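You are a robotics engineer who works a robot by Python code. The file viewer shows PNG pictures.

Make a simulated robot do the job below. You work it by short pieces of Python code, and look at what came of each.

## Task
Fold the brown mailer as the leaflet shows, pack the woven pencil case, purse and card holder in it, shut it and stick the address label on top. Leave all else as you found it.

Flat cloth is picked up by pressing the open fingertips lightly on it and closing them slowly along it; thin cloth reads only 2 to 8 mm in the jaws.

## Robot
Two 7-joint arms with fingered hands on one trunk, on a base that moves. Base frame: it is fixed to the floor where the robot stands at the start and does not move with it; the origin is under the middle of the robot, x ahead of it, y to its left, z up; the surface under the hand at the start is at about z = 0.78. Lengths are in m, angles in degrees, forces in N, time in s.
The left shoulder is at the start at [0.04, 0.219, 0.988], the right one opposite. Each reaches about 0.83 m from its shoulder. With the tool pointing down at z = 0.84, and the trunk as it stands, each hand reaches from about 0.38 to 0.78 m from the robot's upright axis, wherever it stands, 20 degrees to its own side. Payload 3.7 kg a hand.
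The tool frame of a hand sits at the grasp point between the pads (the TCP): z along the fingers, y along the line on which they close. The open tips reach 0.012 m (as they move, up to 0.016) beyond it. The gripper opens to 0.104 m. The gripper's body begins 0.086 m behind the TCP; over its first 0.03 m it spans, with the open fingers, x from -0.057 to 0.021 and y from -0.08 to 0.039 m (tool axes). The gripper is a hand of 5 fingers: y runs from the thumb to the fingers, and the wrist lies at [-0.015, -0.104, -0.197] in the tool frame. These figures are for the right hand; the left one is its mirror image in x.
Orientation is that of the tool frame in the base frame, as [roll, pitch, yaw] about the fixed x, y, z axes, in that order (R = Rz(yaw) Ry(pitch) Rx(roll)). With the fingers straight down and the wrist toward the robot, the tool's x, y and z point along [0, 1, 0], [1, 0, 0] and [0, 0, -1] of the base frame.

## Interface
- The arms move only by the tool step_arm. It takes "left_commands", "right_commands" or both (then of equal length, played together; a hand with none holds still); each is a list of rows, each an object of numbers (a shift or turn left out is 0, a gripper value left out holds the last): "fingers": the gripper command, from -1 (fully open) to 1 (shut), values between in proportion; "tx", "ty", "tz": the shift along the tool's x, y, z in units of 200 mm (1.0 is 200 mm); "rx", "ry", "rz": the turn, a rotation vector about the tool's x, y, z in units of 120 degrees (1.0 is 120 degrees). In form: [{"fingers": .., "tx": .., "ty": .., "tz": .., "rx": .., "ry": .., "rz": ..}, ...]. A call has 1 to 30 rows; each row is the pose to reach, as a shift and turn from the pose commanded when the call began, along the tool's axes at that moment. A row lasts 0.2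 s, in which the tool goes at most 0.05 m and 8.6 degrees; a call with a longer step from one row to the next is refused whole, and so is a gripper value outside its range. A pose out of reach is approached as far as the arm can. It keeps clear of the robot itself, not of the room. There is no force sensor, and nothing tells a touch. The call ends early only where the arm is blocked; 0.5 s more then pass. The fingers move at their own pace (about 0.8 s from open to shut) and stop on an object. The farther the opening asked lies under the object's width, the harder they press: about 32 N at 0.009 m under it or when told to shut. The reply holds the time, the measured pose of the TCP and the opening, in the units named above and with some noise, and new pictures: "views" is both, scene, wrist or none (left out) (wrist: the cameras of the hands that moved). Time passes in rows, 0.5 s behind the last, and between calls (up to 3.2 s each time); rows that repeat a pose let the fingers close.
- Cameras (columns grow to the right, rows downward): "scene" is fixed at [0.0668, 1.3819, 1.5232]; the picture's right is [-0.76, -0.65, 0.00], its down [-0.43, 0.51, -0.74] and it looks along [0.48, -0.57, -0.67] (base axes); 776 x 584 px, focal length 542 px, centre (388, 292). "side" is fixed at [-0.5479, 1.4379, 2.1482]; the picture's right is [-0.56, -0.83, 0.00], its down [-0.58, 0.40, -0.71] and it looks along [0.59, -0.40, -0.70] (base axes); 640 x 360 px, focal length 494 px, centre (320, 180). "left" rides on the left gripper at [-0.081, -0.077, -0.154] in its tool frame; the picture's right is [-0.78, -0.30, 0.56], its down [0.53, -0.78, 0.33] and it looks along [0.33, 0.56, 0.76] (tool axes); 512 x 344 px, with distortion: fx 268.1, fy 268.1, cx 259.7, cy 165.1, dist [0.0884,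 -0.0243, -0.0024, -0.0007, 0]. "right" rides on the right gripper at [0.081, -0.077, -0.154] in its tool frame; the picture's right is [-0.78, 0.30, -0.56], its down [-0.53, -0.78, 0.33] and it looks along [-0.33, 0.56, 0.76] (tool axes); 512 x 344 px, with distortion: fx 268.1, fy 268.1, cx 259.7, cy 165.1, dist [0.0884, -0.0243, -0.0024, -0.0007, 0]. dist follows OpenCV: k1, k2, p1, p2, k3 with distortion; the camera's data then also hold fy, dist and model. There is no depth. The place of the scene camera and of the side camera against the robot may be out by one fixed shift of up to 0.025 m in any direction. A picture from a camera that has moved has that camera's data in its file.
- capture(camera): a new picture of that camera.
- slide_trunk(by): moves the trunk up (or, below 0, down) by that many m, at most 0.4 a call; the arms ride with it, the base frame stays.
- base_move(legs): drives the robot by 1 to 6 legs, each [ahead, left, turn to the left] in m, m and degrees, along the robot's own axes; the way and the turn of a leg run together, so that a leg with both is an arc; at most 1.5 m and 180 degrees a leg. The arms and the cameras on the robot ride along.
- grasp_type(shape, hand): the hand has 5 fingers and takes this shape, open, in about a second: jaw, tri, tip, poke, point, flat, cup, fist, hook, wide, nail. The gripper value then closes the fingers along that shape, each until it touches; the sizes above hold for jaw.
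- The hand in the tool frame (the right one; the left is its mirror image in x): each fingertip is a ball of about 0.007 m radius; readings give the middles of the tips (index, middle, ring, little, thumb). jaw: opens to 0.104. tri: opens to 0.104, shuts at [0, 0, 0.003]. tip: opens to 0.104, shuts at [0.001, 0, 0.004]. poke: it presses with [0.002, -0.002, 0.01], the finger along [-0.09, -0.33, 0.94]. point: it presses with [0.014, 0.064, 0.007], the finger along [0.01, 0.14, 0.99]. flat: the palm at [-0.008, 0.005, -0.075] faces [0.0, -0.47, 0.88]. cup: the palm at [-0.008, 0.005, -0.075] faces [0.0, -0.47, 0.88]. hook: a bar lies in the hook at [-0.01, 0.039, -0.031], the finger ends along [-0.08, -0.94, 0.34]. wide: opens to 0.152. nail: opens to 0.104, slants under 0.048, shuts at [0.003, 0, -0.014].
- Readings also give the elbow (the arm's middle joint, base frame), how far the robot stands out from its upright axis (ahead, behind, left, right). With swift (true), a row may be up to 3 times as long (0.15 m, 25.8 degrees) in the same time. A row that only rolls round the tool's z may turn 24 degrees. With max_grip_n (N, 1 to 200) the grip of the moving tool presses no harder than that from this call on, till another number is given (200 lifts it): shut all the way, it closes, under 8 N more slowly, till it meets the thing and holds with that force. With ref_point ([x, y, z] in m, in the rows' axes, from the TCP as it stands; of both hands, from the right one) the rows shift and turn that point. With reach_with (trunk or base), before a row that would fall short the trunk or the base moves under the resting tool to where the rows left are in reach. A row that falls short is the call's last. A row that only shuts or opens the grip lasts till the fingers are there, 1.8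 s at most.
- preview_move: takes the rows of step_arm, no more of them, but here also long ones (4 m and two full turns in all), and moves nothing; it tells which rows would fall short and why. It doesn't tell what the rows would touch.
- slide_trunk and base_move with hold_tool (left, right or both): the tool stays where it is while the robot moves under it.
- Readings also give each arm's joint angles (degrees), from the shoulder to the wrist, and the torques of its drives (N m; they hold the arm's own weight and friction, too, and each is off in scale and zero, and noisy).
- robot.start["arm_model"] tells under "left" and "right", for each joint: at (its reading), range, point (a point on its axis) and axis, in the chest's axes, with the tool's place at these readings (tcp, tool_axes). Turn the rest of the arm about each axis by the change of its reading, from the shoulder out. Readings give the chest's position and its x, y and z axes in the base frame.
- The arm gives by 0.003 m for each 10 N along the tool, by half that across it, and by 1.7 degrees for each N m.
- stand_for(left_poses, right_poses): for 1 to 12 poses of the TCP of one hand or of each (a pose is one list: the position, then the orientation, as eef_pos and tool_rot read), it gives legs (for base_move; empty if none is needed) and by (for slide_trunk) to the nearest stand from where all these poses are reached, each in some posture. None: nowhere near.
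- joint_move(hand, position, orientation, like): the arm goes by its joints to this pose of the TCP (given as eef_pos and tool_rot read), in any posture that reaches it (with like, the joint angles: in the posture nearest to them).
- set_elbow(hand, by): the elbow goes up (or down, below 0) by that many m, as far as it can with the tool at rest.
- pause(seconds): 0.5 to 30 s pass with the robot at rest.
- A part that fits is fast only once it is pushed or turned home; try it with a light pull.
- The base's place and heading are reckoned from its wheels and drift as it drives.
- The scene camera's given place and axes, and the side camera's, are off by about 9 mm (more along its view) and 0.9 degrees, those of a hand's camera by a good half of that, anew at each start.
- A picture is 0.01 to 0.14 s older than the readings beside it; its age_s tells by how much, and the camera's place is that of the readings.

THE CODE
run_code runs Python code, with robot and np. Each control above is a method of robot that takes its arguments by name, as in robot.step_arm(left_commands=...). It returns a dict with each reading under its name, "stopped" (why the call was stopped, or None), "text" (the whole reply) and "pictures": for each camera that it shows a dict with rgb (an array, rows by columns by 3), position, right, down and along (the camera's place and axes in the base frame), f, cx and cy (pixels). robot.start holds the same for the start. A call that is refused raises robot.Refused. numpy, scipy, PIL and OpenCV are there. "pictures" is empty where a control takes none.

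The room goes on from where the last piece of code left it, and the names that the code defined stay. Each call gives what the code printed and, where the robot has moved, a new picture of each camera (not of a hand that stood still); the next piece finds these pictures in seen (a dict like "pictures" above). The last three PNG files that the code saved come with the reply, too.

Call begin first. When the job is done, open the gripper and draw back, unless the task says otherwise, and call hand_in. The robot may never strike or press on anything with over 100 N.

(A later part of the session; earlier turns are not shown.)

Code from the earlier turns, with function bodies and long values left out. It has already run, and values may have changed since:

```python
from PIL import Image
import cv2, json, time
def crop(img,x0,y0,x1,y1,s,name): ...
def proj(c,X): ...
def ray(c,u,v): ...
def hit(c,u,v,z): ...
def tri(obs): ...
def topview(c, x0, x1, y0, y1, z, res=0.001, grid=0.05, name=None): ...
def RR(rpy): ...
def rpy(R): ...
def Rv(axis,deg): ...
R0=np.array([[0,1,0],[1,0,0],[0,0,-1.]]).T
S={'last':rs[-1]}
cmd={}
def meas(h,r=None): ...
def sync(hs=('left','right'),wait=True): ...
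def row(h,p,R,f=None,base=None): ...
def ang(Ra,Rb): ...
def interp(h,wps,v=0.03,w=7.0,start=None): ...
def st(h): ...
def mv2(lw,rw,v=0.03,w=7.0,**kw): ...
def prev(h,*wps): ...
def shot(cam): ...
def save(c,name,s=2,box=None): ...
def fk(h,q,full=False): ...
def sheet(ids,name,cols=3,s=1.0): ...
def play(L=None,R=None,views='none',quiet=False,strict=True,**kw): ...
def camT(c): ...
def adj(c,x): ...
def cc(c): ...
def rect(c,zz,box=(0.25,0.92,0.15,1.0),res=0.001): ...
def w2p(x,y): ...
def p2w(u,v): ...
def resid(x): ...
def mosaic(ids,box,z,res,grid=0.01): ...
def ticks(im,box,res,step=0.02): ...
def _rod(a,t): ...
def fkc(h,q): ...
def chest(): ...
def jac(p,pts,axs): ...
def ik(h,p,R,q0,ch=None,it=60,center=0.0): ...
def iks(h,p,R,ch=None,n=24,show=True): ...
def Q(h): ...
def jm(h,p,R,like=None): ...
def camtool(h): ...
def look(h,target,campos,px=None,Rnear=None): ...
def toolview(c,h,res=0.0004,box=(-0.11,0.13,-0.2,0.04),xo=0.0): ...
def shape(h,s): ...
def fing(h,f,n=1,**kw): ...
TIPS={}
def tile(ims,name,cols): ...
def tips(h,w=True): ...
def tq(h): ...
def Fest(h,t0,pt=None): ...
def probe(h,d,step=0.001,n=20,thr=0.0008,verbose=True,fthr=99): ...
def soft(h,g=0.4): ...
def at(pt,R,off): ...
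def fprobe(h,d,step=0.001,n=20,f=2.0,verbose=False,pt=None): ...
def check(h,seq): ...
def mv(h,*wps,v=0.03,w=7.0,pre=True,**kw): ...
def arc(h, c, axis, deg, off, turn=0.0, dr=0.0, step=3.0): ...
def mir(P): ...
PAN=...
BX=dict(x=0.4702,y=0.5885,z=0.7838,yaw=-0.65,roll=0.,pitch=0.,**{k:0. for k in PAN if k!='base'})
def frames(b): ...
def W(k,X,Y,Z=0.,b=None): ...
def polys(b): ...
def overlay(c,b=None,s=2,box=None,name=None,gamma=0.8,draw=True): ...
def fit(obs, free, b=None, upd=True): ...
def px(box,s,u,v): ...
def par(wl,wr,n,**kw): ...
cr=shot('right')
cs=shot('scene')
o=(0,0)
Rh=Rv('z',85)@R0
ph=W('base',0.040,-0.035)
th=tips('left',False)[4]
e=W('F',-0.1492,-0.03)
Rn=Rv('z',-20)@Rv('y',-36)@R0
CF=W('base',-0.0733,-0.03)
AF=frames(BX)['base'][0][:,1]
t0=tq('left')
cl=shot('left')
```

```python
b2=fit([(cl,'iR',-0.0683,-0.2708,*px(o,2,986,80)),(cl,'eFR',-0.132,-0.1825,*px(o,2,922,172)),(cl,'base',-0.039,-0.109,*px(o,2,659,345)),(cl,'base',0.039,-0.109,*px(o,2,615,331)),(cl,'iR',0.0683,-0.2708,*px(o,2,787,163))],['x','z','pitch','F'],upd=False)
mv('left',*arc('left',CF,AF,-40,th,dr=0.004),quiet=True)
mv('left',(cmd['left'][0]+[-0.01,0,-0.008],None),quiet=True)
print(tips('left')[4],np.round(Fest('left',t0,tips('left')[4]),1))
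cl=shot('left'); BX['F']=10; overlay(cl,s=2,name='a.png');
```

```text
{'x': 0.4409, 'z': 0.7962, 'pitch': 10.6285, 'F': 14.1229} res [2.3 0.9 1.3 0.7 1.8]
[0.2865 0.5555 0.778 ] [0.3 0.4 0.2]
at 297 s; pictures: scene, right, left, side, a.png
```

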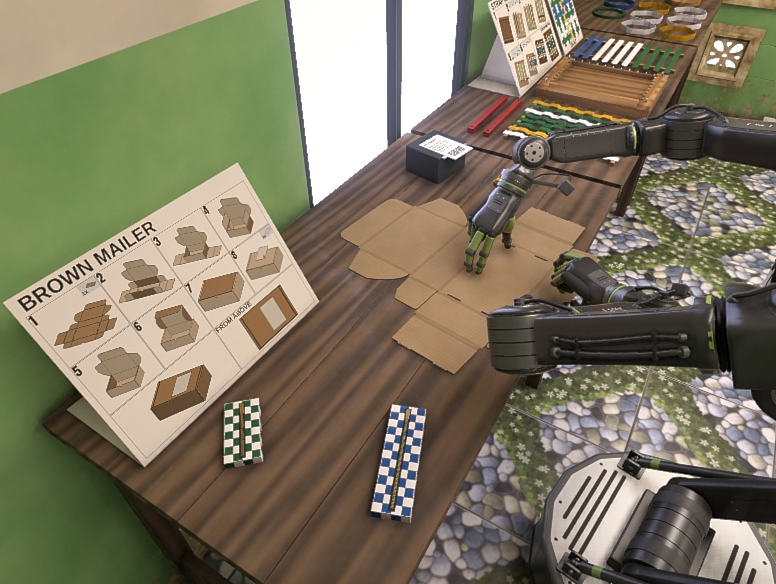

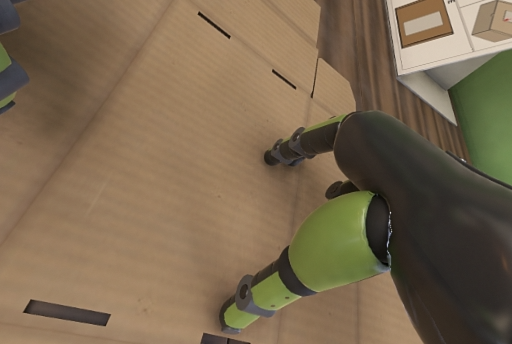

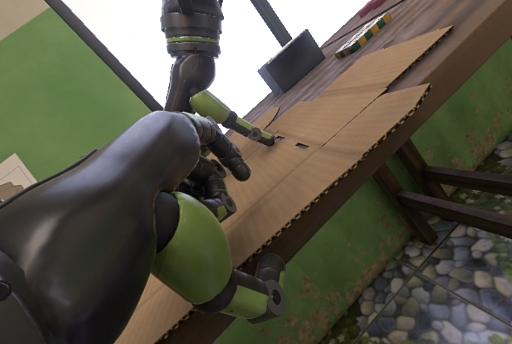

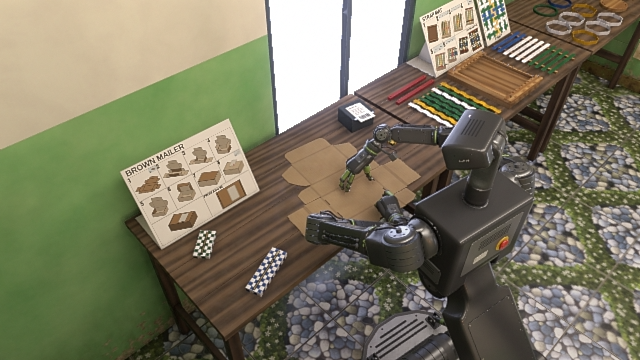

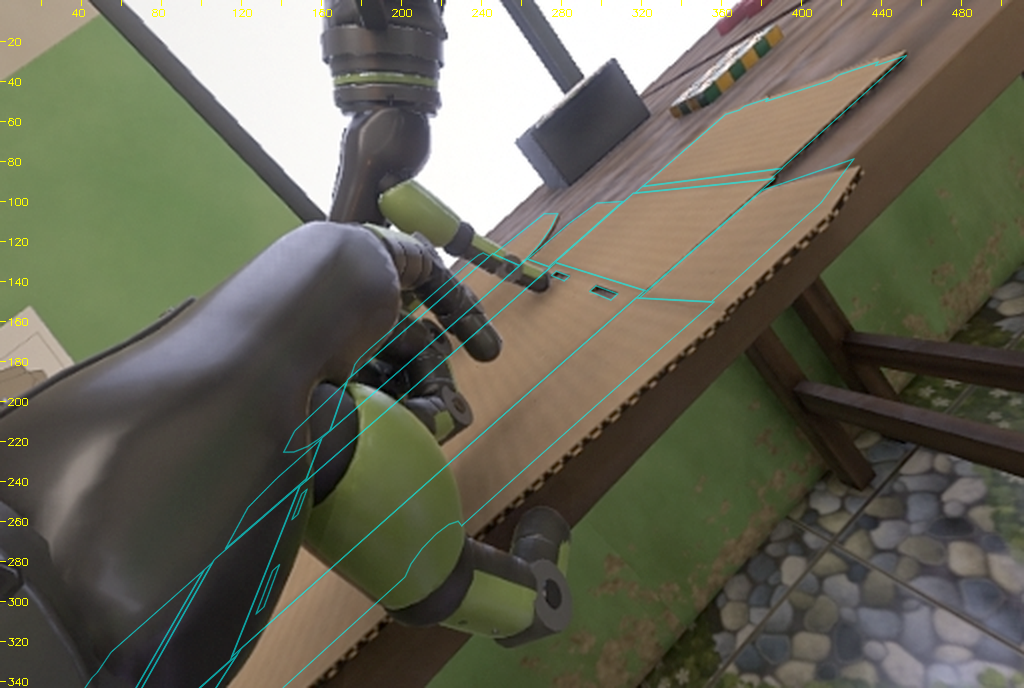

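```python
e=W('F',-0.1492,0.032); BX['F']=4
Rn=Rv('y',-36)@R0
mv('left',(at([e[0]-0.02,e[1],0.772],Rn,th),Rn),v=0.015,quiet=True)
ph=W('base',-0.008,-0.035)
mv('right',(cmd['right'][0]+[0,0,0.018],None),([*ph[:2],0.81],Rh),([*ph[:2],0.802],Rh),v=0.015,quiet=True); soft('right')
fprobe('right',[0,0,-1],step=0.0015,n=20,f=18); print(tips('right'))
e=W('F',-0.1492,0.032)
mv('left',(at([e[0]+0.003,e[1],0.773],Rn,th),Rn),v=0.006,quiet=True)
mv('left',(cmd['left'][0]+[0,0,0.002],None),quiet=True); t0=tq('left')
for k in range(3):
    mv('left',(cmd['left'][0]+[0.0005,0,0.006],None),quiet=True); print(tips('left')[4],np.round(Fest('left',t0,tips('left')[4]),1))
CF=W('base',-0.0733,0.03)
for k in range(3):
    mv('left',*arc('left',CF,AF,10,th,dr=-0.002),quiet=True); print(tips('left')[4],np.round(Fest('left',t0,tips('left')[4]),1))
cl=shot('left'); BX['F']=45; overlay(cl,s=2,name='a.png');
```

```text
right touch [0.6, 0.2, 1.5, 2.9, 5.0, 7.3, 10.0, 12.0, 12.7, 17.6, 19.3] F [-2.  -3.7 19.3]
[[0.429  0.608  0.7904]
 [0.4456 0.6086 0.7905]
 [0.456  0.5391 0.8478]
 [0.4665 0.5355 0.8536]
 [0.4268 0.4906 0.7911]]
[0.2912 0.6152 0.7798] [-1.   0.9  0.8]
[0.2918 0.6162 0.7843] [ 0.1  0.2 -1.5]
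[0.2925 0.6153 0.7898] [-1.6  1.  -0.8]
[0.2962 0.6162 0.8013] [-3.6  1.2 -2. ]
[0.3016 0.6157 0.8118] [-4.9  1.2 -2.3]
[0.3104 0.6156 0.8209] [-5.8  1.  -1.2]
at 319 s; pictures: scene, right, left, side, a.png
```

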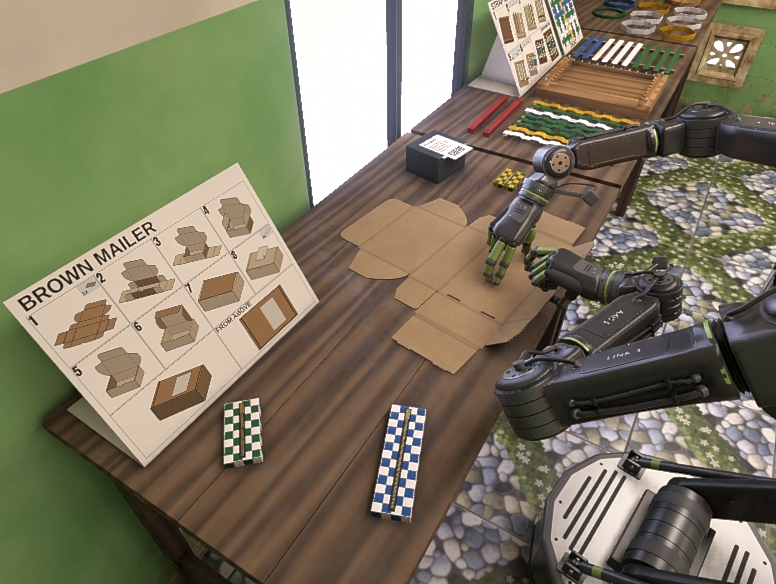

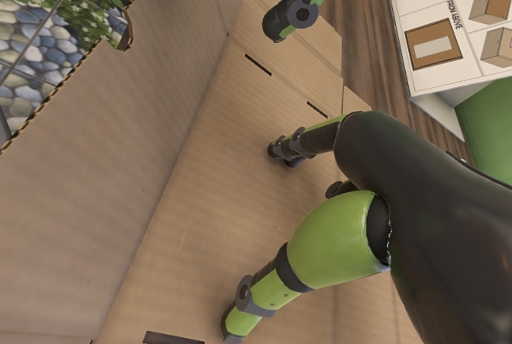

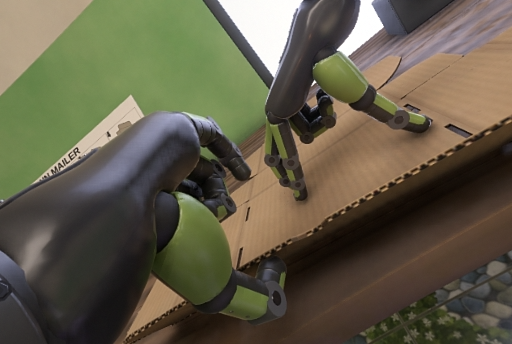

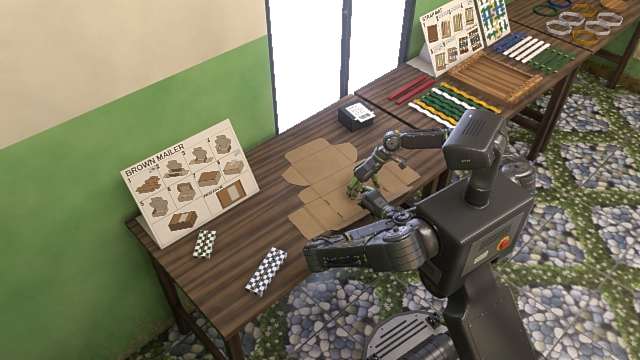

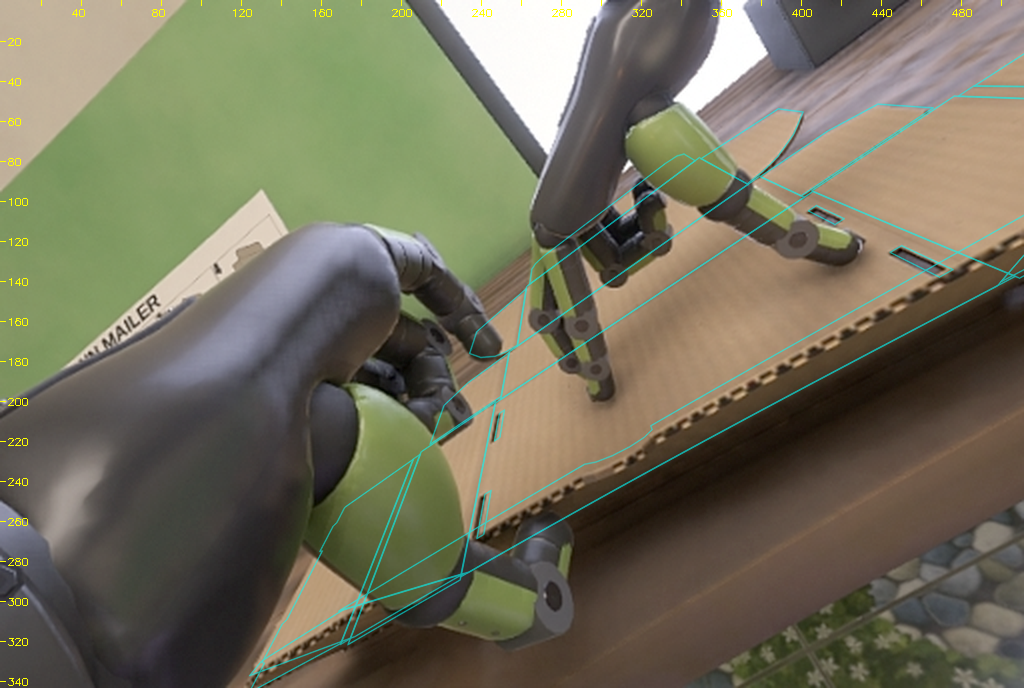

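```python
LOG=[]
_sa=robot.step_arm
def logr(r,prevq=None):
    LOG.append({k:r[k] for k in r if k not in('pictures','text')})
mv('left',*arc('left',CF,AF,-24,th),quiet=True); print(tips('left')[4],np.round(Fest('left',t0,tips('left')[4]),1))
cr=shot('right'); cl=shot('left'); BX['F']=28
tile([overlay(cl,s=1.6),overlay(cr,s=1.6)],'a.png',2)
```

```text
[0.2995 0.6163 0.7991] [-0.3  1.1  0.4]
at 321 s; pictures: scene, left, side, a.png
```

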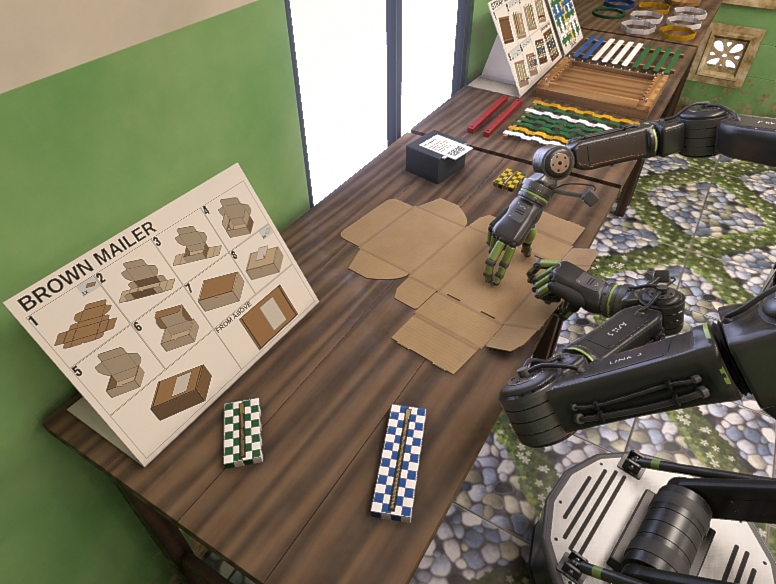

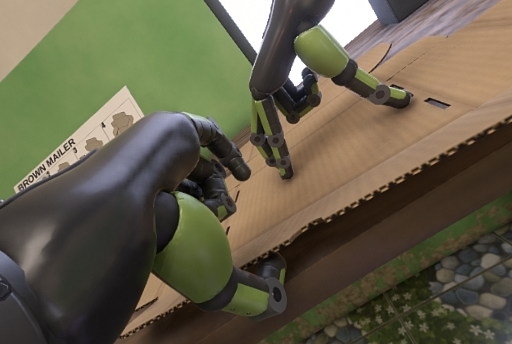

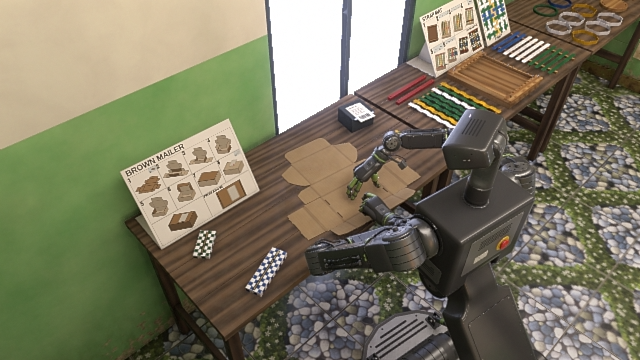

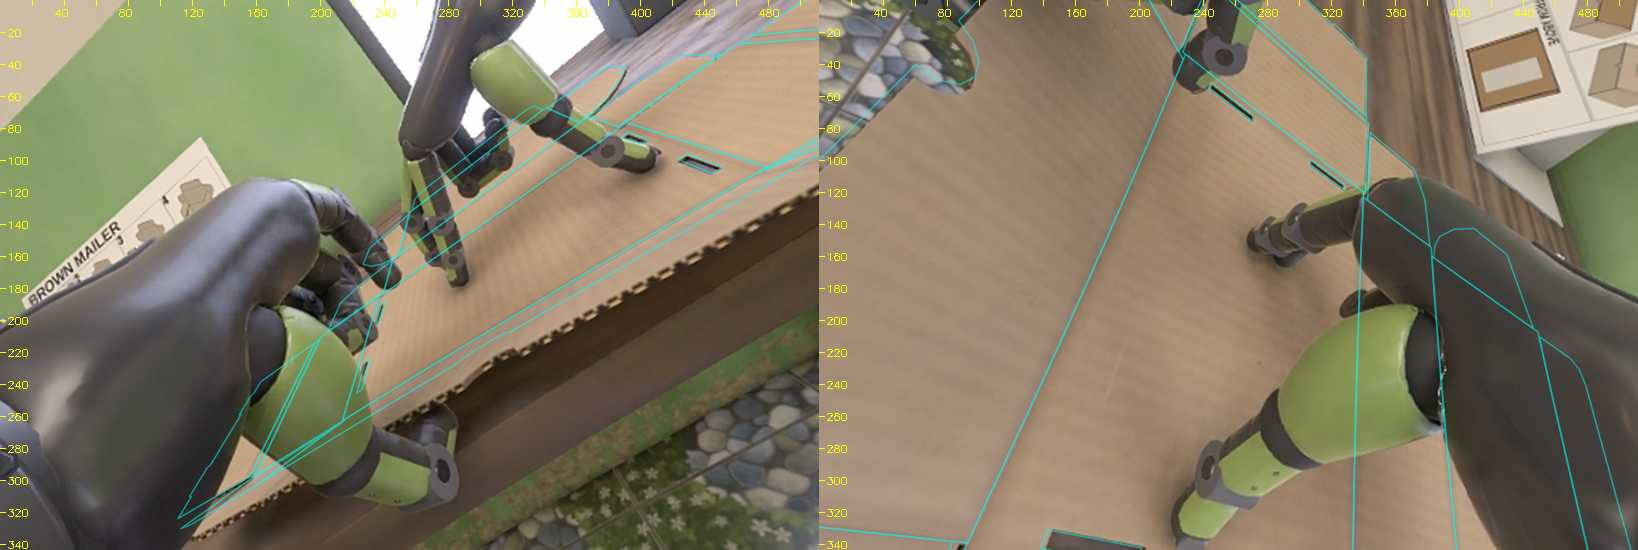

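```python
mv('left',*arc('left',CF,AF,-4,th,dr=-0.003),quiet=True)
p,R=cmd['left']; q=p+R@th; Rn=Rv('z',8)@Rv('y',-36)@R0
mv('left',(at(q+AF*0.055,Rn,th),Rn),v=0.01,quiet=True); t0=tq('left')
def polar(pt,c,ax,ref):
    d=pt-c; ax=np.array(ax); d=d-ax*(d@ax); up=np.cross(ax,ref); return round(float(np.linalg.norm(d)),4),round(float(np.degrees(np.arctan2(d@up,d@ref))),1)
refF=-frames(BX)['base'][0][:,0]
for k in range(8):
    mv('left',*arc('left',CF,AF,10,th,turn=0.15),quiet=True); print(tips('left')[4],polar(tips('left')[4],CF,AF,refF),np.round(Fest('left',t0,tips('left')[4]),1))
cr=shot('right'); cl=shot('left'); BX['F']=98
tile([overlay(cl,s=1.6),overlay(cr,s=1.6)],'a.png',2)
```

```text
[0.3013 0.6706 0.8044] (0.065, 18.5) [-0.2  0.1 -1.8]
[0.306  0.6711 0.815 ] (0.0649, 28.7) [-1.8  0.1 -3.1]
[0.3124 0.6721 0.8223] (0.0635, 37.3) [-2.4 -0.3 -3.8]
[0.3201 0.6714 0.83  ] (0.063, 47.2) [-4.   0.  -2.6]
[0.3307 0.6737 0.8377] (0.0628, 59.1) [-3.8 -0.1 -2.8]
[0.3388 0.673  0.8433] (0.0642, 68.0) [-5.7  0.4 -1.4]
[0.3514 0.6724 0.845 ] (0.0623, 79.4) [-5.9  0.7 -0.8]
[0.3589 0.6721 0.8463] (0.0626, 86.3) [-5.   0.9 -1.6]
at 334 s; pictures: scene, right, left, side, a.png
```

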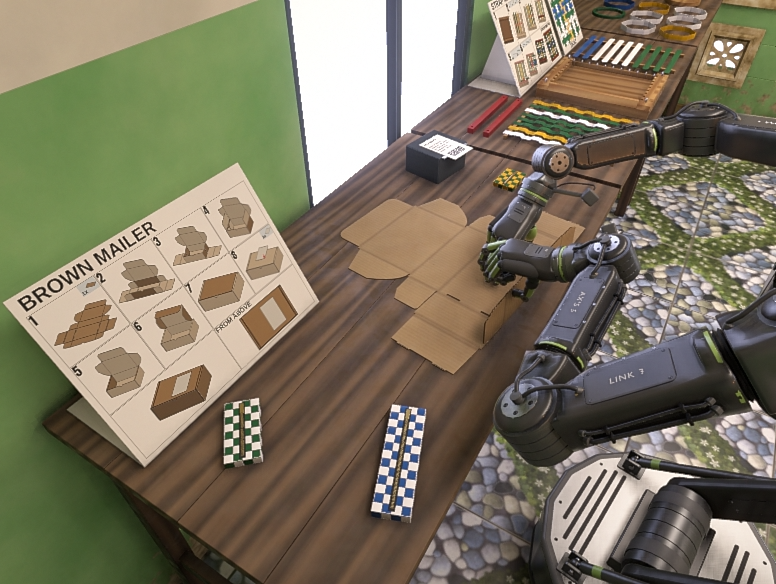

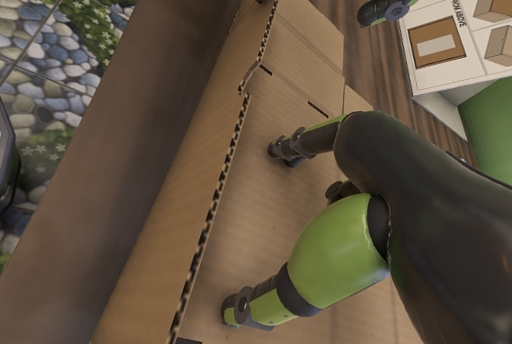

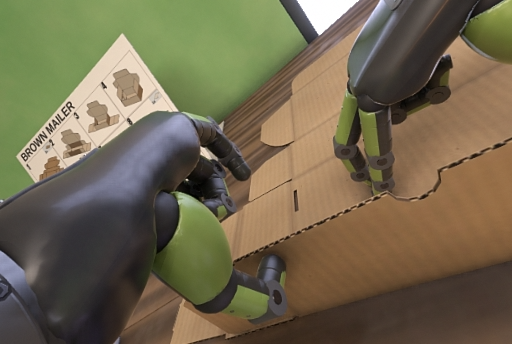

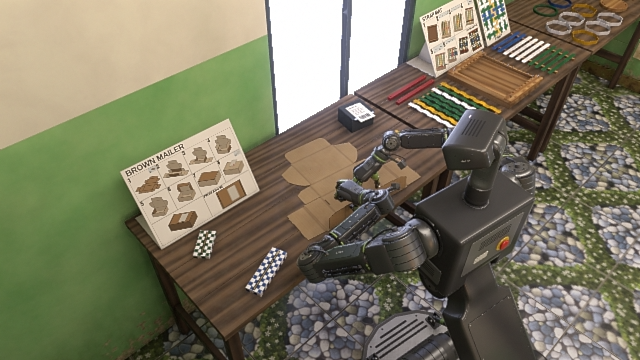

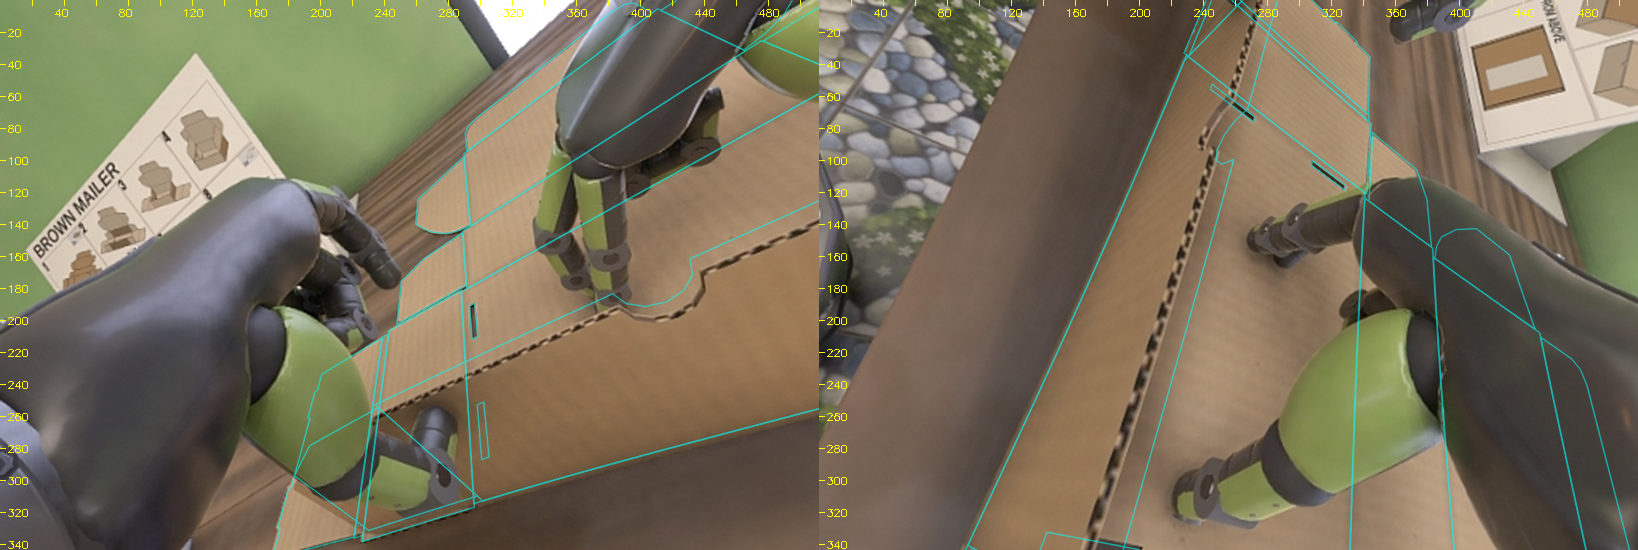

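```python
for k in range(3):
    mv('left',*arc('left',CF,AF,8,th,turn=0.4),quiet=True); print(tips('left')[4],polar(tips('left')[4],CF,AF,refF),np.round(Fest('left',t0,tips('left')[4]),1))
cr=shot('right'); BX['F']=118; i1=overlay(cr,s=1.6)
mv('left',*arc('left',CF,AF,-45,th,turn=0.3),quiet=True); print(polar(tips('left')[4],CF,AF,refF),np.round(Fest('left',t0,tips('left')[4]),1))
robot.pause(seconds=2)
cr2=shot('right'); BX['F']=90
tile([i1,overlay(cr2,s=1.6)],'a.png',2)
```

```text
[0.3691 0.6735 0.8465] (0.063, 95.7) [-4.3  0.1 -1.4]
[0.377  0.6733 0.8463] (0.064, 102.7) [-3.7 -0.1 -0.8]
[0.3848 0.6747 0.8436] (0.0637, 110.2) [-3.6 -1.2 -1.3]
(0.0639, 67.9) [-2.3  0.6  1. ]
at 345 s; pictures: scene, left, side, a.png
```

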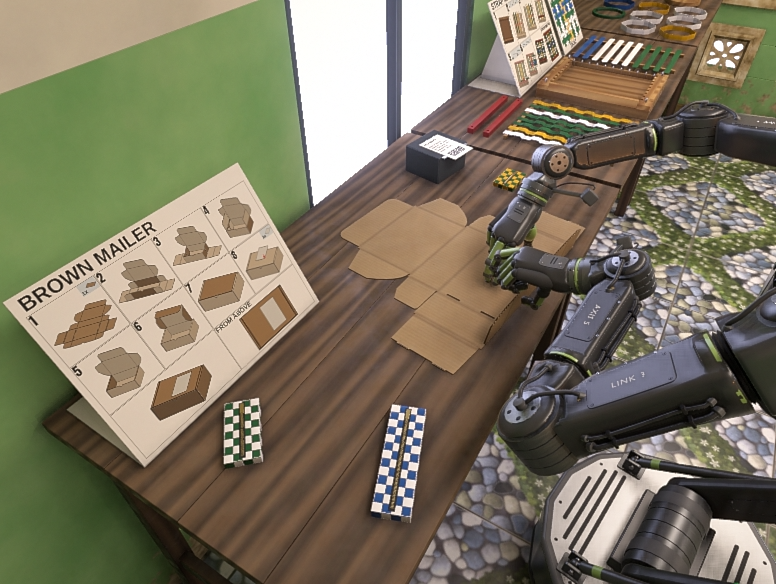

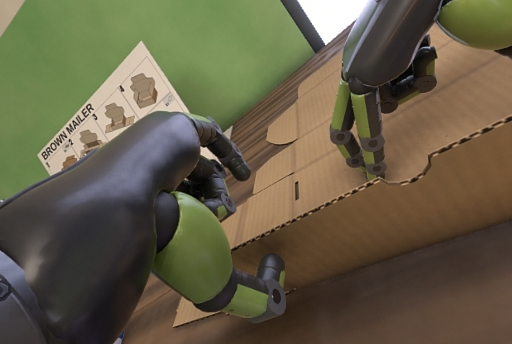

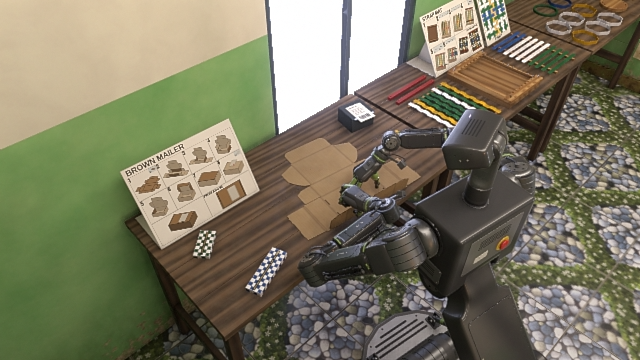

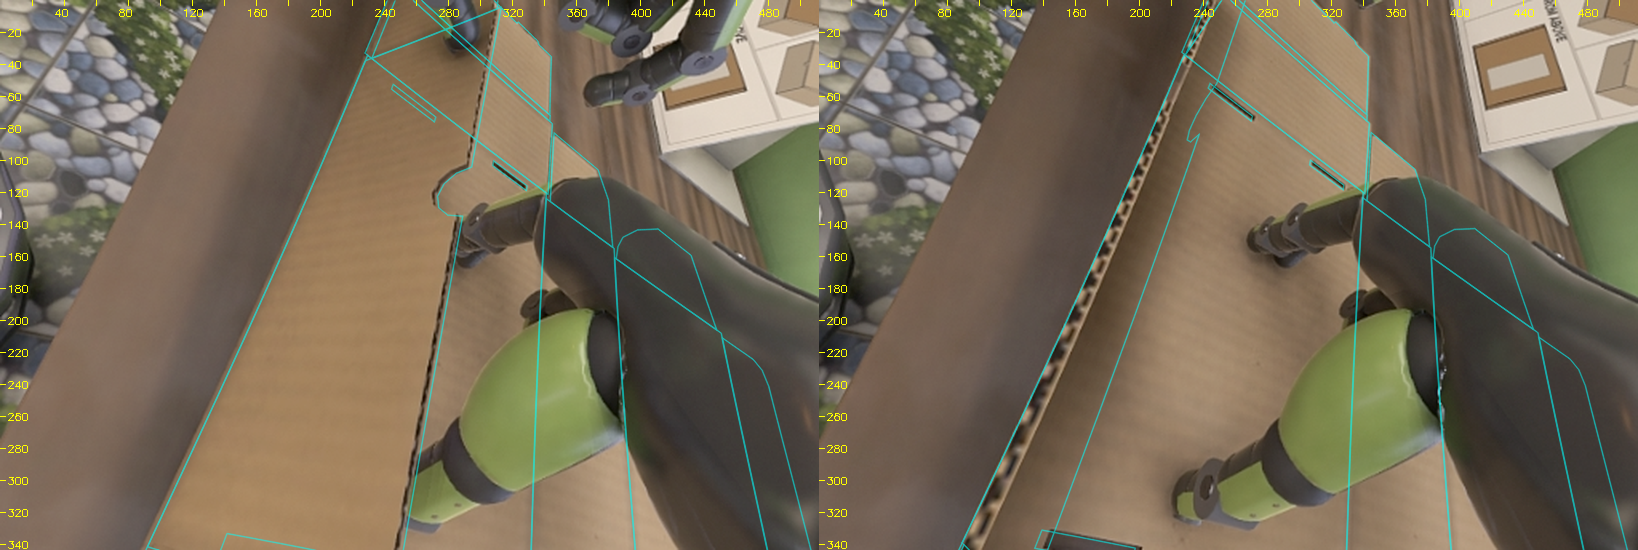

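```python
mv('left',*arc('left',CF,AF,-20,th,turn=0.),quiet=True); print(polar(tips('left')[4],CF,AF,refF),np.round(Fest('left',t0,tips('left')[4]),1))
robot.pause(seconds=3)
cr=shot('right'); cl=shot('left'); BX['F']=75
tile([overlay(cl,s=1.6),overlay(cr,s=1.6)],'a.png',2)
```

```text
(0.0642, 48.9) [-1.2  0.3  0.5]
at 351 s; pictures: scene, left, side, a.png
```

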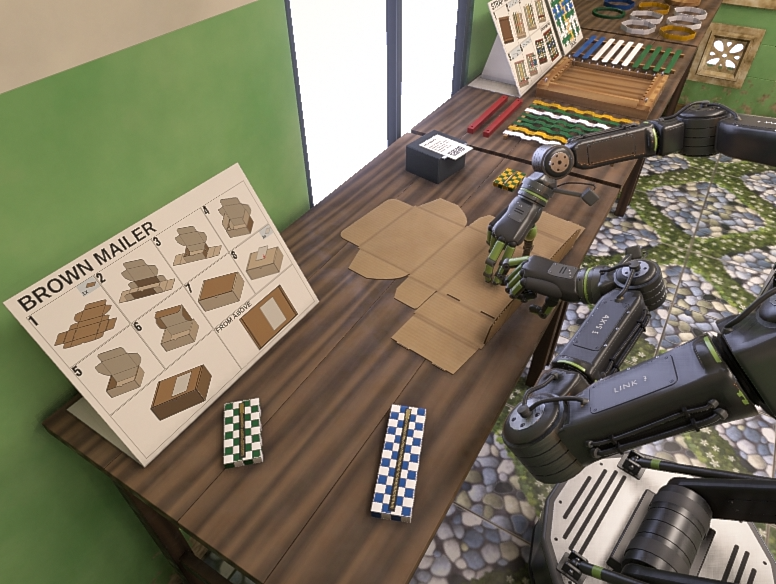

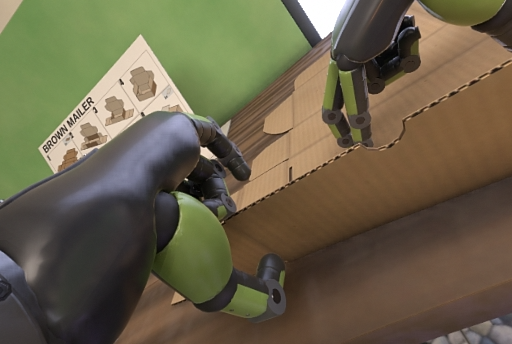

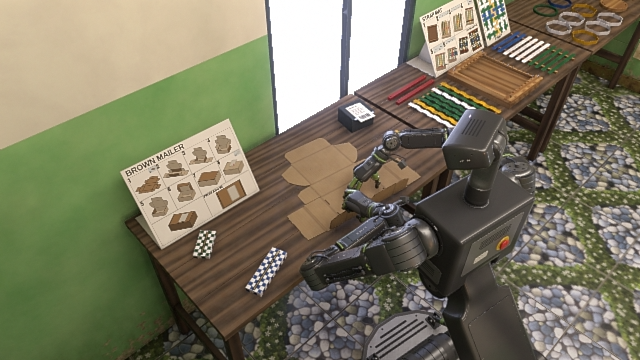

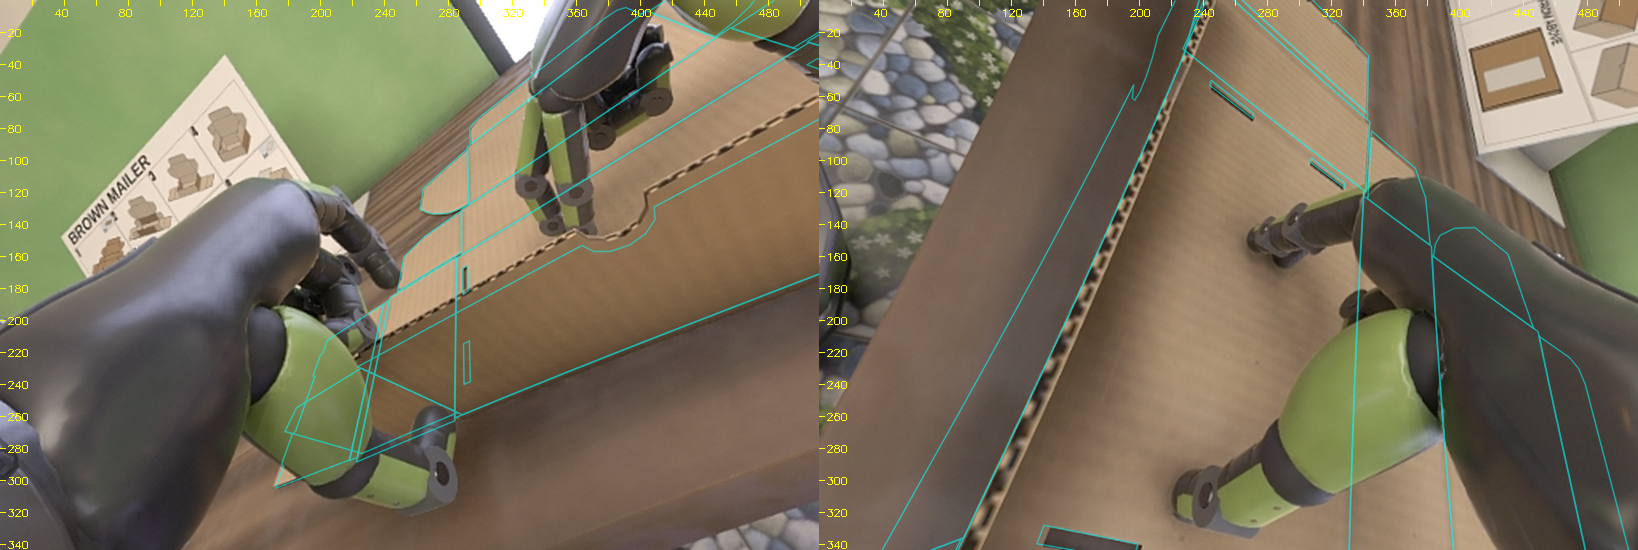

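```python
BX['F']=83
MCP=np.array([(-0.010,0.027,-0.075),(0.010,0.029,-0.074),(0.028,0.025,-0.078),(0.045,0.018,-0.084)]); FL=[0.086,0.095,0.091,0.075]
def chain(a,b,r,r2=None,d=0.006):
    n=max(1,int(np.ceil(np.linalg.norm(np.subtract(b,a))/max(d,r*0.7)))); r2=r if r2 is None else r2
    return [(*(np.add(a,np.subtract(b,a)*s)),r+(r2-r)*s) for s in np.linspace(0,1,n+1)]
def handspheres(tp,shp):
    # left-hand coordinates
    out=[];nm=[]
    def add(n,l): out.extend(l); nm.extend([n]*len(l))
    for i,n in enumerate(['index','middle','ring','little']):
        L=FL[i]*np.array([0.52,0.30,0.18]); d=tp[i]-MCP[i]; D=np.hypot(d[1],d[2]); k=2.0 if (shp=='nail' and i==0) else 0.7
        bs=np.radians(np.linspace(0,110 if k<1 else 60,111)); e=L[0]+L[1]*np.exp(1j*bs)+L[2]*np.exp(1j*bs*(1+k)); j=np.argmin(abs(abs(e)-D)); b=bs[j]
        a0=np.arctan2(d[2],d[1])-np.angle(e[j]); p1=L[0]*np.exp(1j*a0); p2=p1+L[1]*np.exp(1j*(a0+b))
        P1=MCP[i]+[d[0]*0.5,p1.real,p1.imag]; P2=MCP[i]+[d[0]*0.8,p2.real,p2.imag]
        add(n+'1',chain(MCP[i],P1,0.0095,0.0085)); add(n+'2',chain(P1,P2,0.0085,0.0075)); add(n+'3',chain(P2,tp[i],0.0075,0.007)[:-1]); add(n+'T',[(*tp[i],0.007)])
    t=tp[4]; B=np.array([-0.004,-0.026,-0.092])
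    if shp in('flat','hook','cup'): M=np.array([-0.03,0.01,-0.075]); I=M+(t-M)*0.62
    elif shp=='poke': M=np.array([-0.003,-0.044,-0.052]); I=np.array([-0.005,-0.019,-0.029])
    elif shp in('point','fist'): M=np.array([-0.01,-0.022,-0.05]); I=np.array([-0.015,0.008,-0.023])
    elif shp=='wide' and t[1]<-0.06: M=np.array([0,-0.046,-0.055]); I=M+(t-M)*0.62
    elif shp=='nail': 
        s=np.clip((0.002-t[2])/0.016,0,1); I=t+[0,0.008*(1-s)**2-0.02*np.sqrt(s),-0.02*(1-s)-0.005*s]; M=np.array([0,np.interp(I[1],[-0.051,-0.025],[-0.046,-0.035]),-0.052])
    else: M=np.array([0,np.interp(t[1],[-0.059,-0.034,0],[-0.040,-0.039,-0.025]),-0.052]); I=np.array([0,np.interp(t[1],[-0.059,-0.034,0],[-0.051,-0.038,-0.0105]),-0.0195])
    add('thumb1',chain(B,M,0.017,0.011)); add('thumb2',chain(M,I,0.009,0.0085)); add('thumb3',chain(I,t,0.0085,0.0075)[:-1]); add('thumbT',[(*t,0.0075)])
    for i,x in enumerate([-0.002,0.01,0.022,0.034]): add('palm',chain((x,-0.045,-0.128),MCP[i]+[0,-0.005,-0.006],0.022,0.013))
    add('palm',[(0.035,-0.025,-0.105,0.022),(-0.003,-0.028,-0.105,0.021)])
    add('wrist',chain((0.015,-0.066,-0.150),(0.015,-0.104,-0.197),0.036,0.046))
    add('cam',[(-0.081,-0.077,-0.154,0.018)]+chain((-0.081,-0.077,-0.154),(0.0,-0.07,-0.155),0.005))
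    return np.array(out),np.array(nm)
def HS(h,shp=None,f=None):
    if shp is None: shp=S['last'][h+'_shape']; tp=tips(h,False)*([1,1,1] if h=='left' else [-1,1,1])
    else:
        ks=sorted(k[1] for k in TIPS if k[0]==shp); f=-1 if f is None else f
        A=np.array([TIPS[(shp,k)] for k in ks]); tp=np.array([[np.interp(f,ks,A[:,i,j]) for j in range(3)] for i in range(5)])
    s,n=handspheres(tp,shp)
    if h=='right': s=s*[-1,1,1,1]
    return s,n
def tipof(hs,name): return hs[0][hs[1]==name][0,:3]
def wsph(hs,p,R,elbow=None):
    s,n=hs; w=np.c_[s[:,:3]@R.T+p,s[:,3]]
    if elbow is not None:
        a=np.array(chain(w[n=='wrist'][-1,:3],elbow,0.046,0.06)); w=np.vstack([w,a]); n=np.concatenate([n,['arm']*len(a)])
    return w,n
def polydist(P2,poly):
    poly=np.array(poly); a=poly; b=np.roll(poly,-1,0); ab=b-a; ap=P2[:,None]-a[None]
    t=np.clip((ap*ab).sum(-1)/(ab*ab).sum(-1),0,1); d=np.linalg.norm(ap-t[...,None]*ab,axis=-1).min(1)
    y=P2[:,1:2]; cr=((a[:,1]>y)!=(b[:,1]>y))&(P2[:,0:1]<ab[:,0]*(y-a[:,1])/(ab[:,1]+1e-12)+a[:,0])
    return np.where(cr.sum(1)%2==1,0,d)
TZ=0.7805
def clear(w,n,b=None,other=None,lim=0.008,skip=()):
    b=b or BX; T=frames(b); out={}
    def rec(k,d):
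        for nn in set(n[d<lim]):
            if (k,nn) not in skip and nn not in skip and k not in skip: out[k+':'+nn]=int(round(d[n==nn].min()*1000))
    for k in PAN:
        R,t=T[k]; l=(w[:,:3]-t)@R; d=np.hypot(polydist(l[:,:2],PAN[k][3]),np.maximum(abs(l[:,2]+0.00175)-0.00175,0))-w[:,3]; rec(k,d)
    ex=np.maximum(0.29+(0.67-w[:,1])*0.1645-w[:,0],0); rec('table',np.hypot(ex,np.maximum(w[:,2]-TZ,0))-w[:,3])
    if other is not None:
        D=np.linalg.norm(w[:,None,:3]-other[0][None,:,:3],axis=-1)-w[:,None,3]-other[0][None,:,3]; i,j=np.unravel_index(D.argmin(),D.shape)
        if D[i,j]<0.025: out['other '+other[1][j]+':'+n[i]]=int(round(D[i,j]*1000))
    return out
def now(h): return wsph(HS(h),*meas(h),elbow=np.array(S['last'][h+'_elbow']))
def drawsph(im,c,w,s,box):
    c=cc(c); ov=im.copy()
    for x in w:
        z=(x[:3]-c['position'])@c['along']
        if z<0.05: continue
        uv=(proj(c,x[:3])+0.5-box[:2])*s
        if np.abs(uv).max()<5000: cv2.circle(ov,tuple(uv.astype(int).tolist()),int(x[3]/z*c['f']*s),(255,255,0),1,cv2.LINE_AA)
    return cv2.addWeighted(im,0.7,ov,0.3,0)
cs=shot('scene'); bx=(440,130,700,400)
i1=drawsph(overlay(cs,s=3,box=bx,draw=False),cs,np.vstack([now('left')[0],now('right')[0]]),3,bx)
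bx=(250,0,512,270); i2=drawsph(overlay(cl,s=3,box=bx,draw=False),cl,now('right')[0],3,bx)
Image.fromarray(np.hstack([i1,i2])).save('a.png')
print(clear(*now('left'),other=now('right')),clear(*now('right')))
```

```text
{'F:middle2': 4, 'F:middle3': 6} {'base:middle3': 5, 'base:middleT': 0, 'base:indexT': 0, 'base:thumb3': 4, 'base:index3': 5, 'base:thumbT': -1, 'table:indexT': 3, 'table:thumb3': 7, 'table:middleT': 4, 'table:thumbT': 2}
at 353 s; pictures: a.png
```

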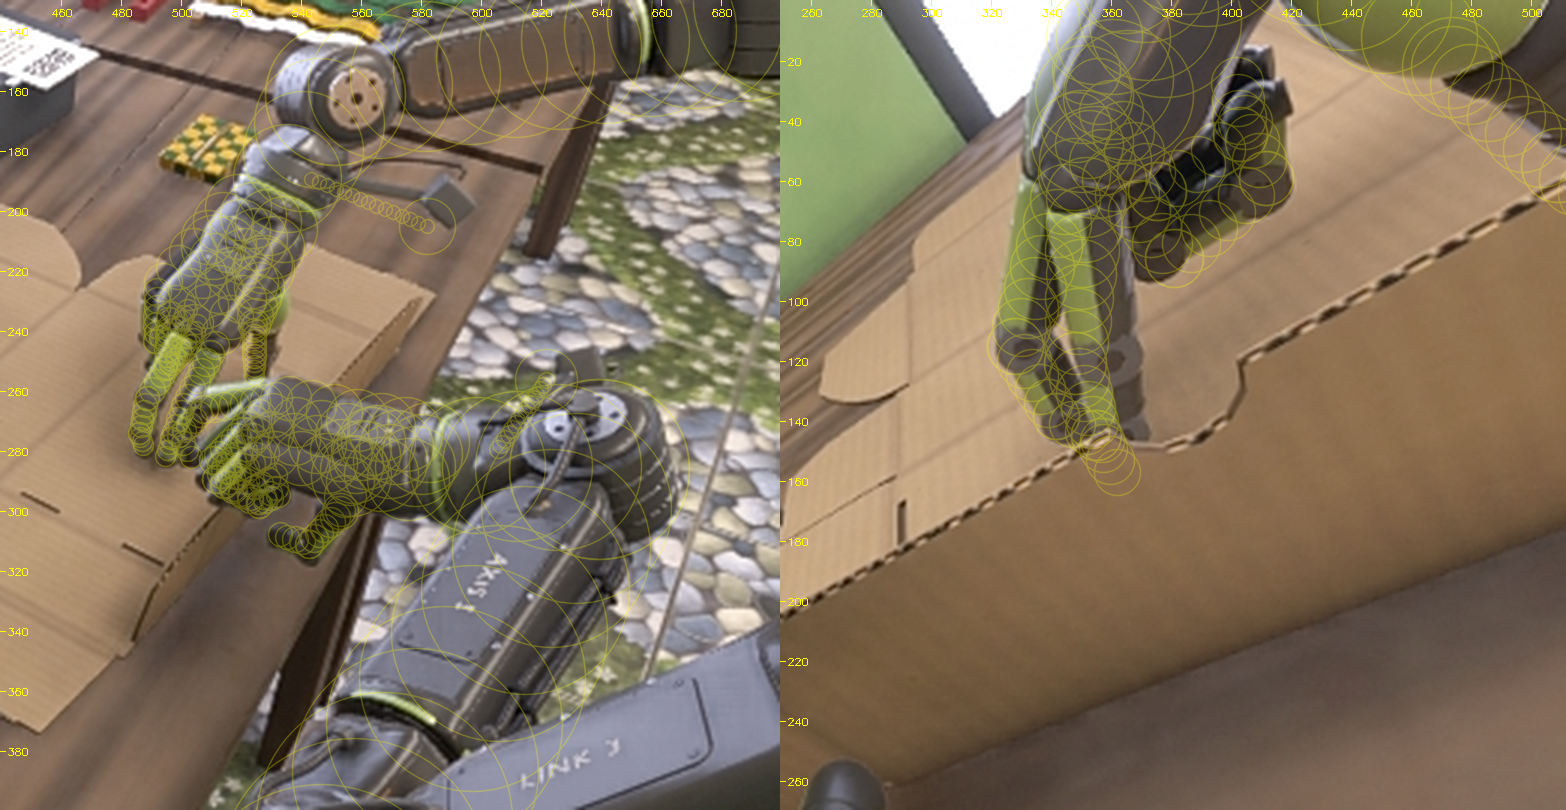

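```python
_hs=handspheres
def handspheres(tp,shp):
    s,n=_hs(tp,shp); k=n!='cam'; c=np.array([(-0.087,-0.087,-0.168,0.022)]+chain((-0.087,-0.087,-0.168),(0.0,-0.08,-0.165),0.005))
    return np.vstack([s[k],c]),np.concatenate([n[k],['cam']*len(c)])
def plan(h,hs,poses,q0=None,other=None,lim=0.008,skip=(),ch=None,pr=True):
    q=Q(h) if q0 is None else q0; ws=[]
    for i,ps in enumerate(poses):
        p,R=ps[:2]; b=ps[2] if len(ps)>2 and isinstance(ps[2],dict) else BX
        q,e,m,pts=ik(h,p,R,q,ch=ch,center=0.3); w=wsph(hs,p,R,pts[3]); ws.append(w)
        ot=other[i] if isinstance(other,list) else other
        if pr: print(i,np.round(p,3),'ik %s m%.0f'%('ok' if e<0.002 else 'FAIL %.3f'%e,m),np.round(q).astype(int).tolist(),clear(*w,b=b,other=ot,lim=lim,skip=skip))
    S['qplan']=q
    return ws
def bx_(**k): b=dict(BX); b.update(k); return b
def rotb(b,c,axis,deg):
    b=dict(b); Ri=Rv(axis,deg); t=c+Ri@(np.array([b['x'],b['y'],b['z']])-c); r=rpy(Ri@RR([b['roll'],b['pitch'],b['yaw']]))
    b.update(x=t[0],y=t[1],z=t[2],roll=r[0],pitch=r[1],yaw=r[2]); return b
hp=HS('right','poke'); hj=HS('left','jaw',0.9)
CB=W('base',0.0733,0,-0.002); AY=frames(BX)['base'][0][:,1]; AX=frames(BX)['base'][0][:,0]
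Rh=Rv('y',8)@Rv('z',55)@Rv('y',-15)@R0; ph=at(W('B',0.098,-0.03,0.007),Rh,tipof(hp,'indexT'))
wr=plan('right',hp,[(ph,Rh)])[0]
Rg=Rv('z',BX['yaw'])@Rv('y',-15)@R0; pg=W('F',-0.125,0.055,-0.00175)
poses=[]
for a in(0,15,30,42):
    b=rotb(BX,CB,AY,a); b['B']=a; poses.append((CB+Rv(AY,a)@(pg-CB),Rv(AY,a)@Rg,b)); print(a,clear(*wr,b=b,lim=0.02,skip=('B','table','lid')))
plan('left',hj,poses,other=wr);
```

```text
0 [0.539 0.557 0.794] ik ok m45 [64, 22, -71, 61, 92, -44, -29] {'B:indexT': 0, 'B:index3': 4, 'table:indexT': 3, 'table:index3': 7}
0 {'base:indexT': 19}
15 {'base:indexT': 18}
30 {'base:indexT': 18, 'F:cam': 2, 'eFR:cam': 17, 'eFR:arm': 15}
42 {'base:indexT': 18, 'F:cam': -2, 'F:wrist': 16, 'eFR:cam': 4, 'eFR:wrist': 2, 'eFR:arm': -10}
0 [0.356 0.639 0.835] ik ok m14 [34, 22, -63, 127, -7, -101, 65] {'F:middle3': 1, 'F:index2': 7, 'F:ringT': -1, 'F:middleT': -4, 'F:thumb2': 4, 'F:little2': 3, 'F:indexT': -1, 'F:thumb3': -5, 'F:little3': 0, 'F:index3': 1, 'F:thumbT': -8, 'F:littleT': -1, 'F:ring3': 3}
1 [0.375 0.64  0.873] ik ok m25 [83, 28, -93, 119, 44, -89, 94] {'F:middle3': 1, 'F:index2': 7, 'F:ringT': -1, 'F:middleT': -4, 'F:thumb2': 4, 'F:little2': 3, 'F:indexT': -1, 'F:thumb3': -5, 'F:little3': 0, 'F:index3': 1, 'F:thumbT': -8, 'F:littleT': -1, 'F:ring3': 3}
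2 [0.403 0.64  0.905] ik ok m34 [95, 26, -97, 103, 72, -81, 81] {'F:middle3': 1, 'F:index2': 7, 'F:ringT': -1, 'F:middleT': -4, 'F:thumb2': 4, 'F:little2': 3, 'F:indexT': -1, 'F:thumb3': -5, 'F:little3': 0, 'F:index3': 1, 'F:thumbT': -8, 'F:littleT': -1, 'F:ring3': 3}
3 [0.431 0.641 0.925] ik ok m33 [98, 21, -97, 83, 89, -82, 65] {'F:middle3': 1, 'F:index2': 7, 'F:ringT': -1, 'F:middleT': -4, 'F:thumb2': 4, 'F:little2': 3, 'F:indexT': -1, 'F:thumb3': -5, 'F:little3': 0, 'F:index3': 1, 'F:thumbT': -8, 'F:littleT': -1, 'F:ring3': 3}
at 353 s; pictures: none, as the robot has not moved
```

```python
def mind(w,n,b,skip=()):
    c=clear(w,n,b=b,lim=0.06,skip=skip); k=min(c,key=c.get) if c else None; return (c[k],k) if c else (60,None)
res=[]
for yaw in(60,80,100):
  for lean in(5,15,25):
    for pit in(-25,-10,5):
      for Y in(-0.03,-0.07):
        Rh=Rv('y',lean)@Rv('z',yaw)@Rv('y',pit)@R0; ph=at(W('B',0.098,Y,0.007),Rh,tipof(hp,'indexT'))
        q,e,m,pts=ik('right',ph,Rh,Q('right'),center=0.3)
        if e>0.002: continue
        w=wsph(hp,ph,Rh,pts[3]); d=min(mind(*w,p[2],skip=('indexT','index3','index2')) for p in poses[2:])
        res.append((d,round(m),yaw,lean,pit,Y,round(q[3])))
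for r in sorted(res,key=lambda r:-r[0][0])[:10]: print(r)
```

```text
((17, 'B:middle1'), 6, 60, 15, 5, -0.07, 8)
((13, 'F:cam'), 21, 80, 5, 5, -0.07, 23)
((11, 'F:cam'), 13, 80, 5, 5, -0.03, 15)
((10, 'F:cam'), 33, 60, 5, 5, -0.03, 44)
((10, 'F:cam'), 38, 60, 5, 5, -0.07, 46)
((8, 'F:cam'), 39, 60, 15, -10, -0.07, 42)
((5, 'eFR:cam'), 47, 60, 5, -10, -0.07, 58)
((4, 'eFR:arm'), 35, 60, 15, -10, -0.03, 41)
((-1, 'eFR:cam'), 37, 60, 25, -25, -0.07, 39)
((-3, 'eFR:arm'), 43, 60, 5, -10, -0.03, 57)
at 353 s; pictures: none, as the robot has not moved
```

```python
wr=now('right')
for a in(118,124,128,132): print(a,clear(*wr,b=bx_(F=a),skip=('base','table'),lim=0.015))
wp=arc('left',CF,AF,20,th)+[]; 
hl=HS('left'); sv=cmd['left']; cmd['left']=wp[-1]; wp2=arc('left',CF,AF,52,th,turn=0.35); cmd['left']=sv
print(polar(wp2[-1][0]+wp2[-1][1]@th,CF,AF,refF))
plan('left',hl,[(*wp2[-1],bx_(F=128))],other=wr);
```

```text
118 {}
124 {'F:thumb1': 9, 'F:index1': 12, 'F:thumb2': 12}
128 {'F:thumb1': 6, 'F:index1': 8, 'F:thumb2': 8, 'F:index2': 14}
132 {'F:thumb1': 3, 'F:index1': 5, 'F:thumb2': 4, 'F:index2': 9}
(0.0628, 120.4)
0 [0.431 0.677 0.837] ik ok m21 [61, 29, -79, 113, 19, -94, 82] {'F:thumbT': -3, 'F:thumb3': 1}
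at 353 s; pictures: none, as the robot has not moved
```

```python
mv('left',*wp,*wp2,quiet=True); mv('left',*arc('left',CF,AF,3,th),quiet=True)
print(polar(tips('left')[4],CF,AF,refF),np.round(Fest('left',t0,tips('left')[4]),1))
cr=shot('right'); i1=overlay(cr,bx_(F=129),s=1.6)
mv('left',*arc('left',CF,AF,-55,th,turn=0.3),quiet=True); print(polar(tips('left')[4],CF,AF,refF))
robot.pause(seconds=1)
cr2=shot('right'); BX['F']=90
tile([i1,overlay(cr2,s=1.6)],'a.png',2)
```

```text
(0.0621, 119.4) [-3.9  0.2 -1.1]
(0.0646, 66.1)
at 367 s; pictures: scene, left, side, a.png
```

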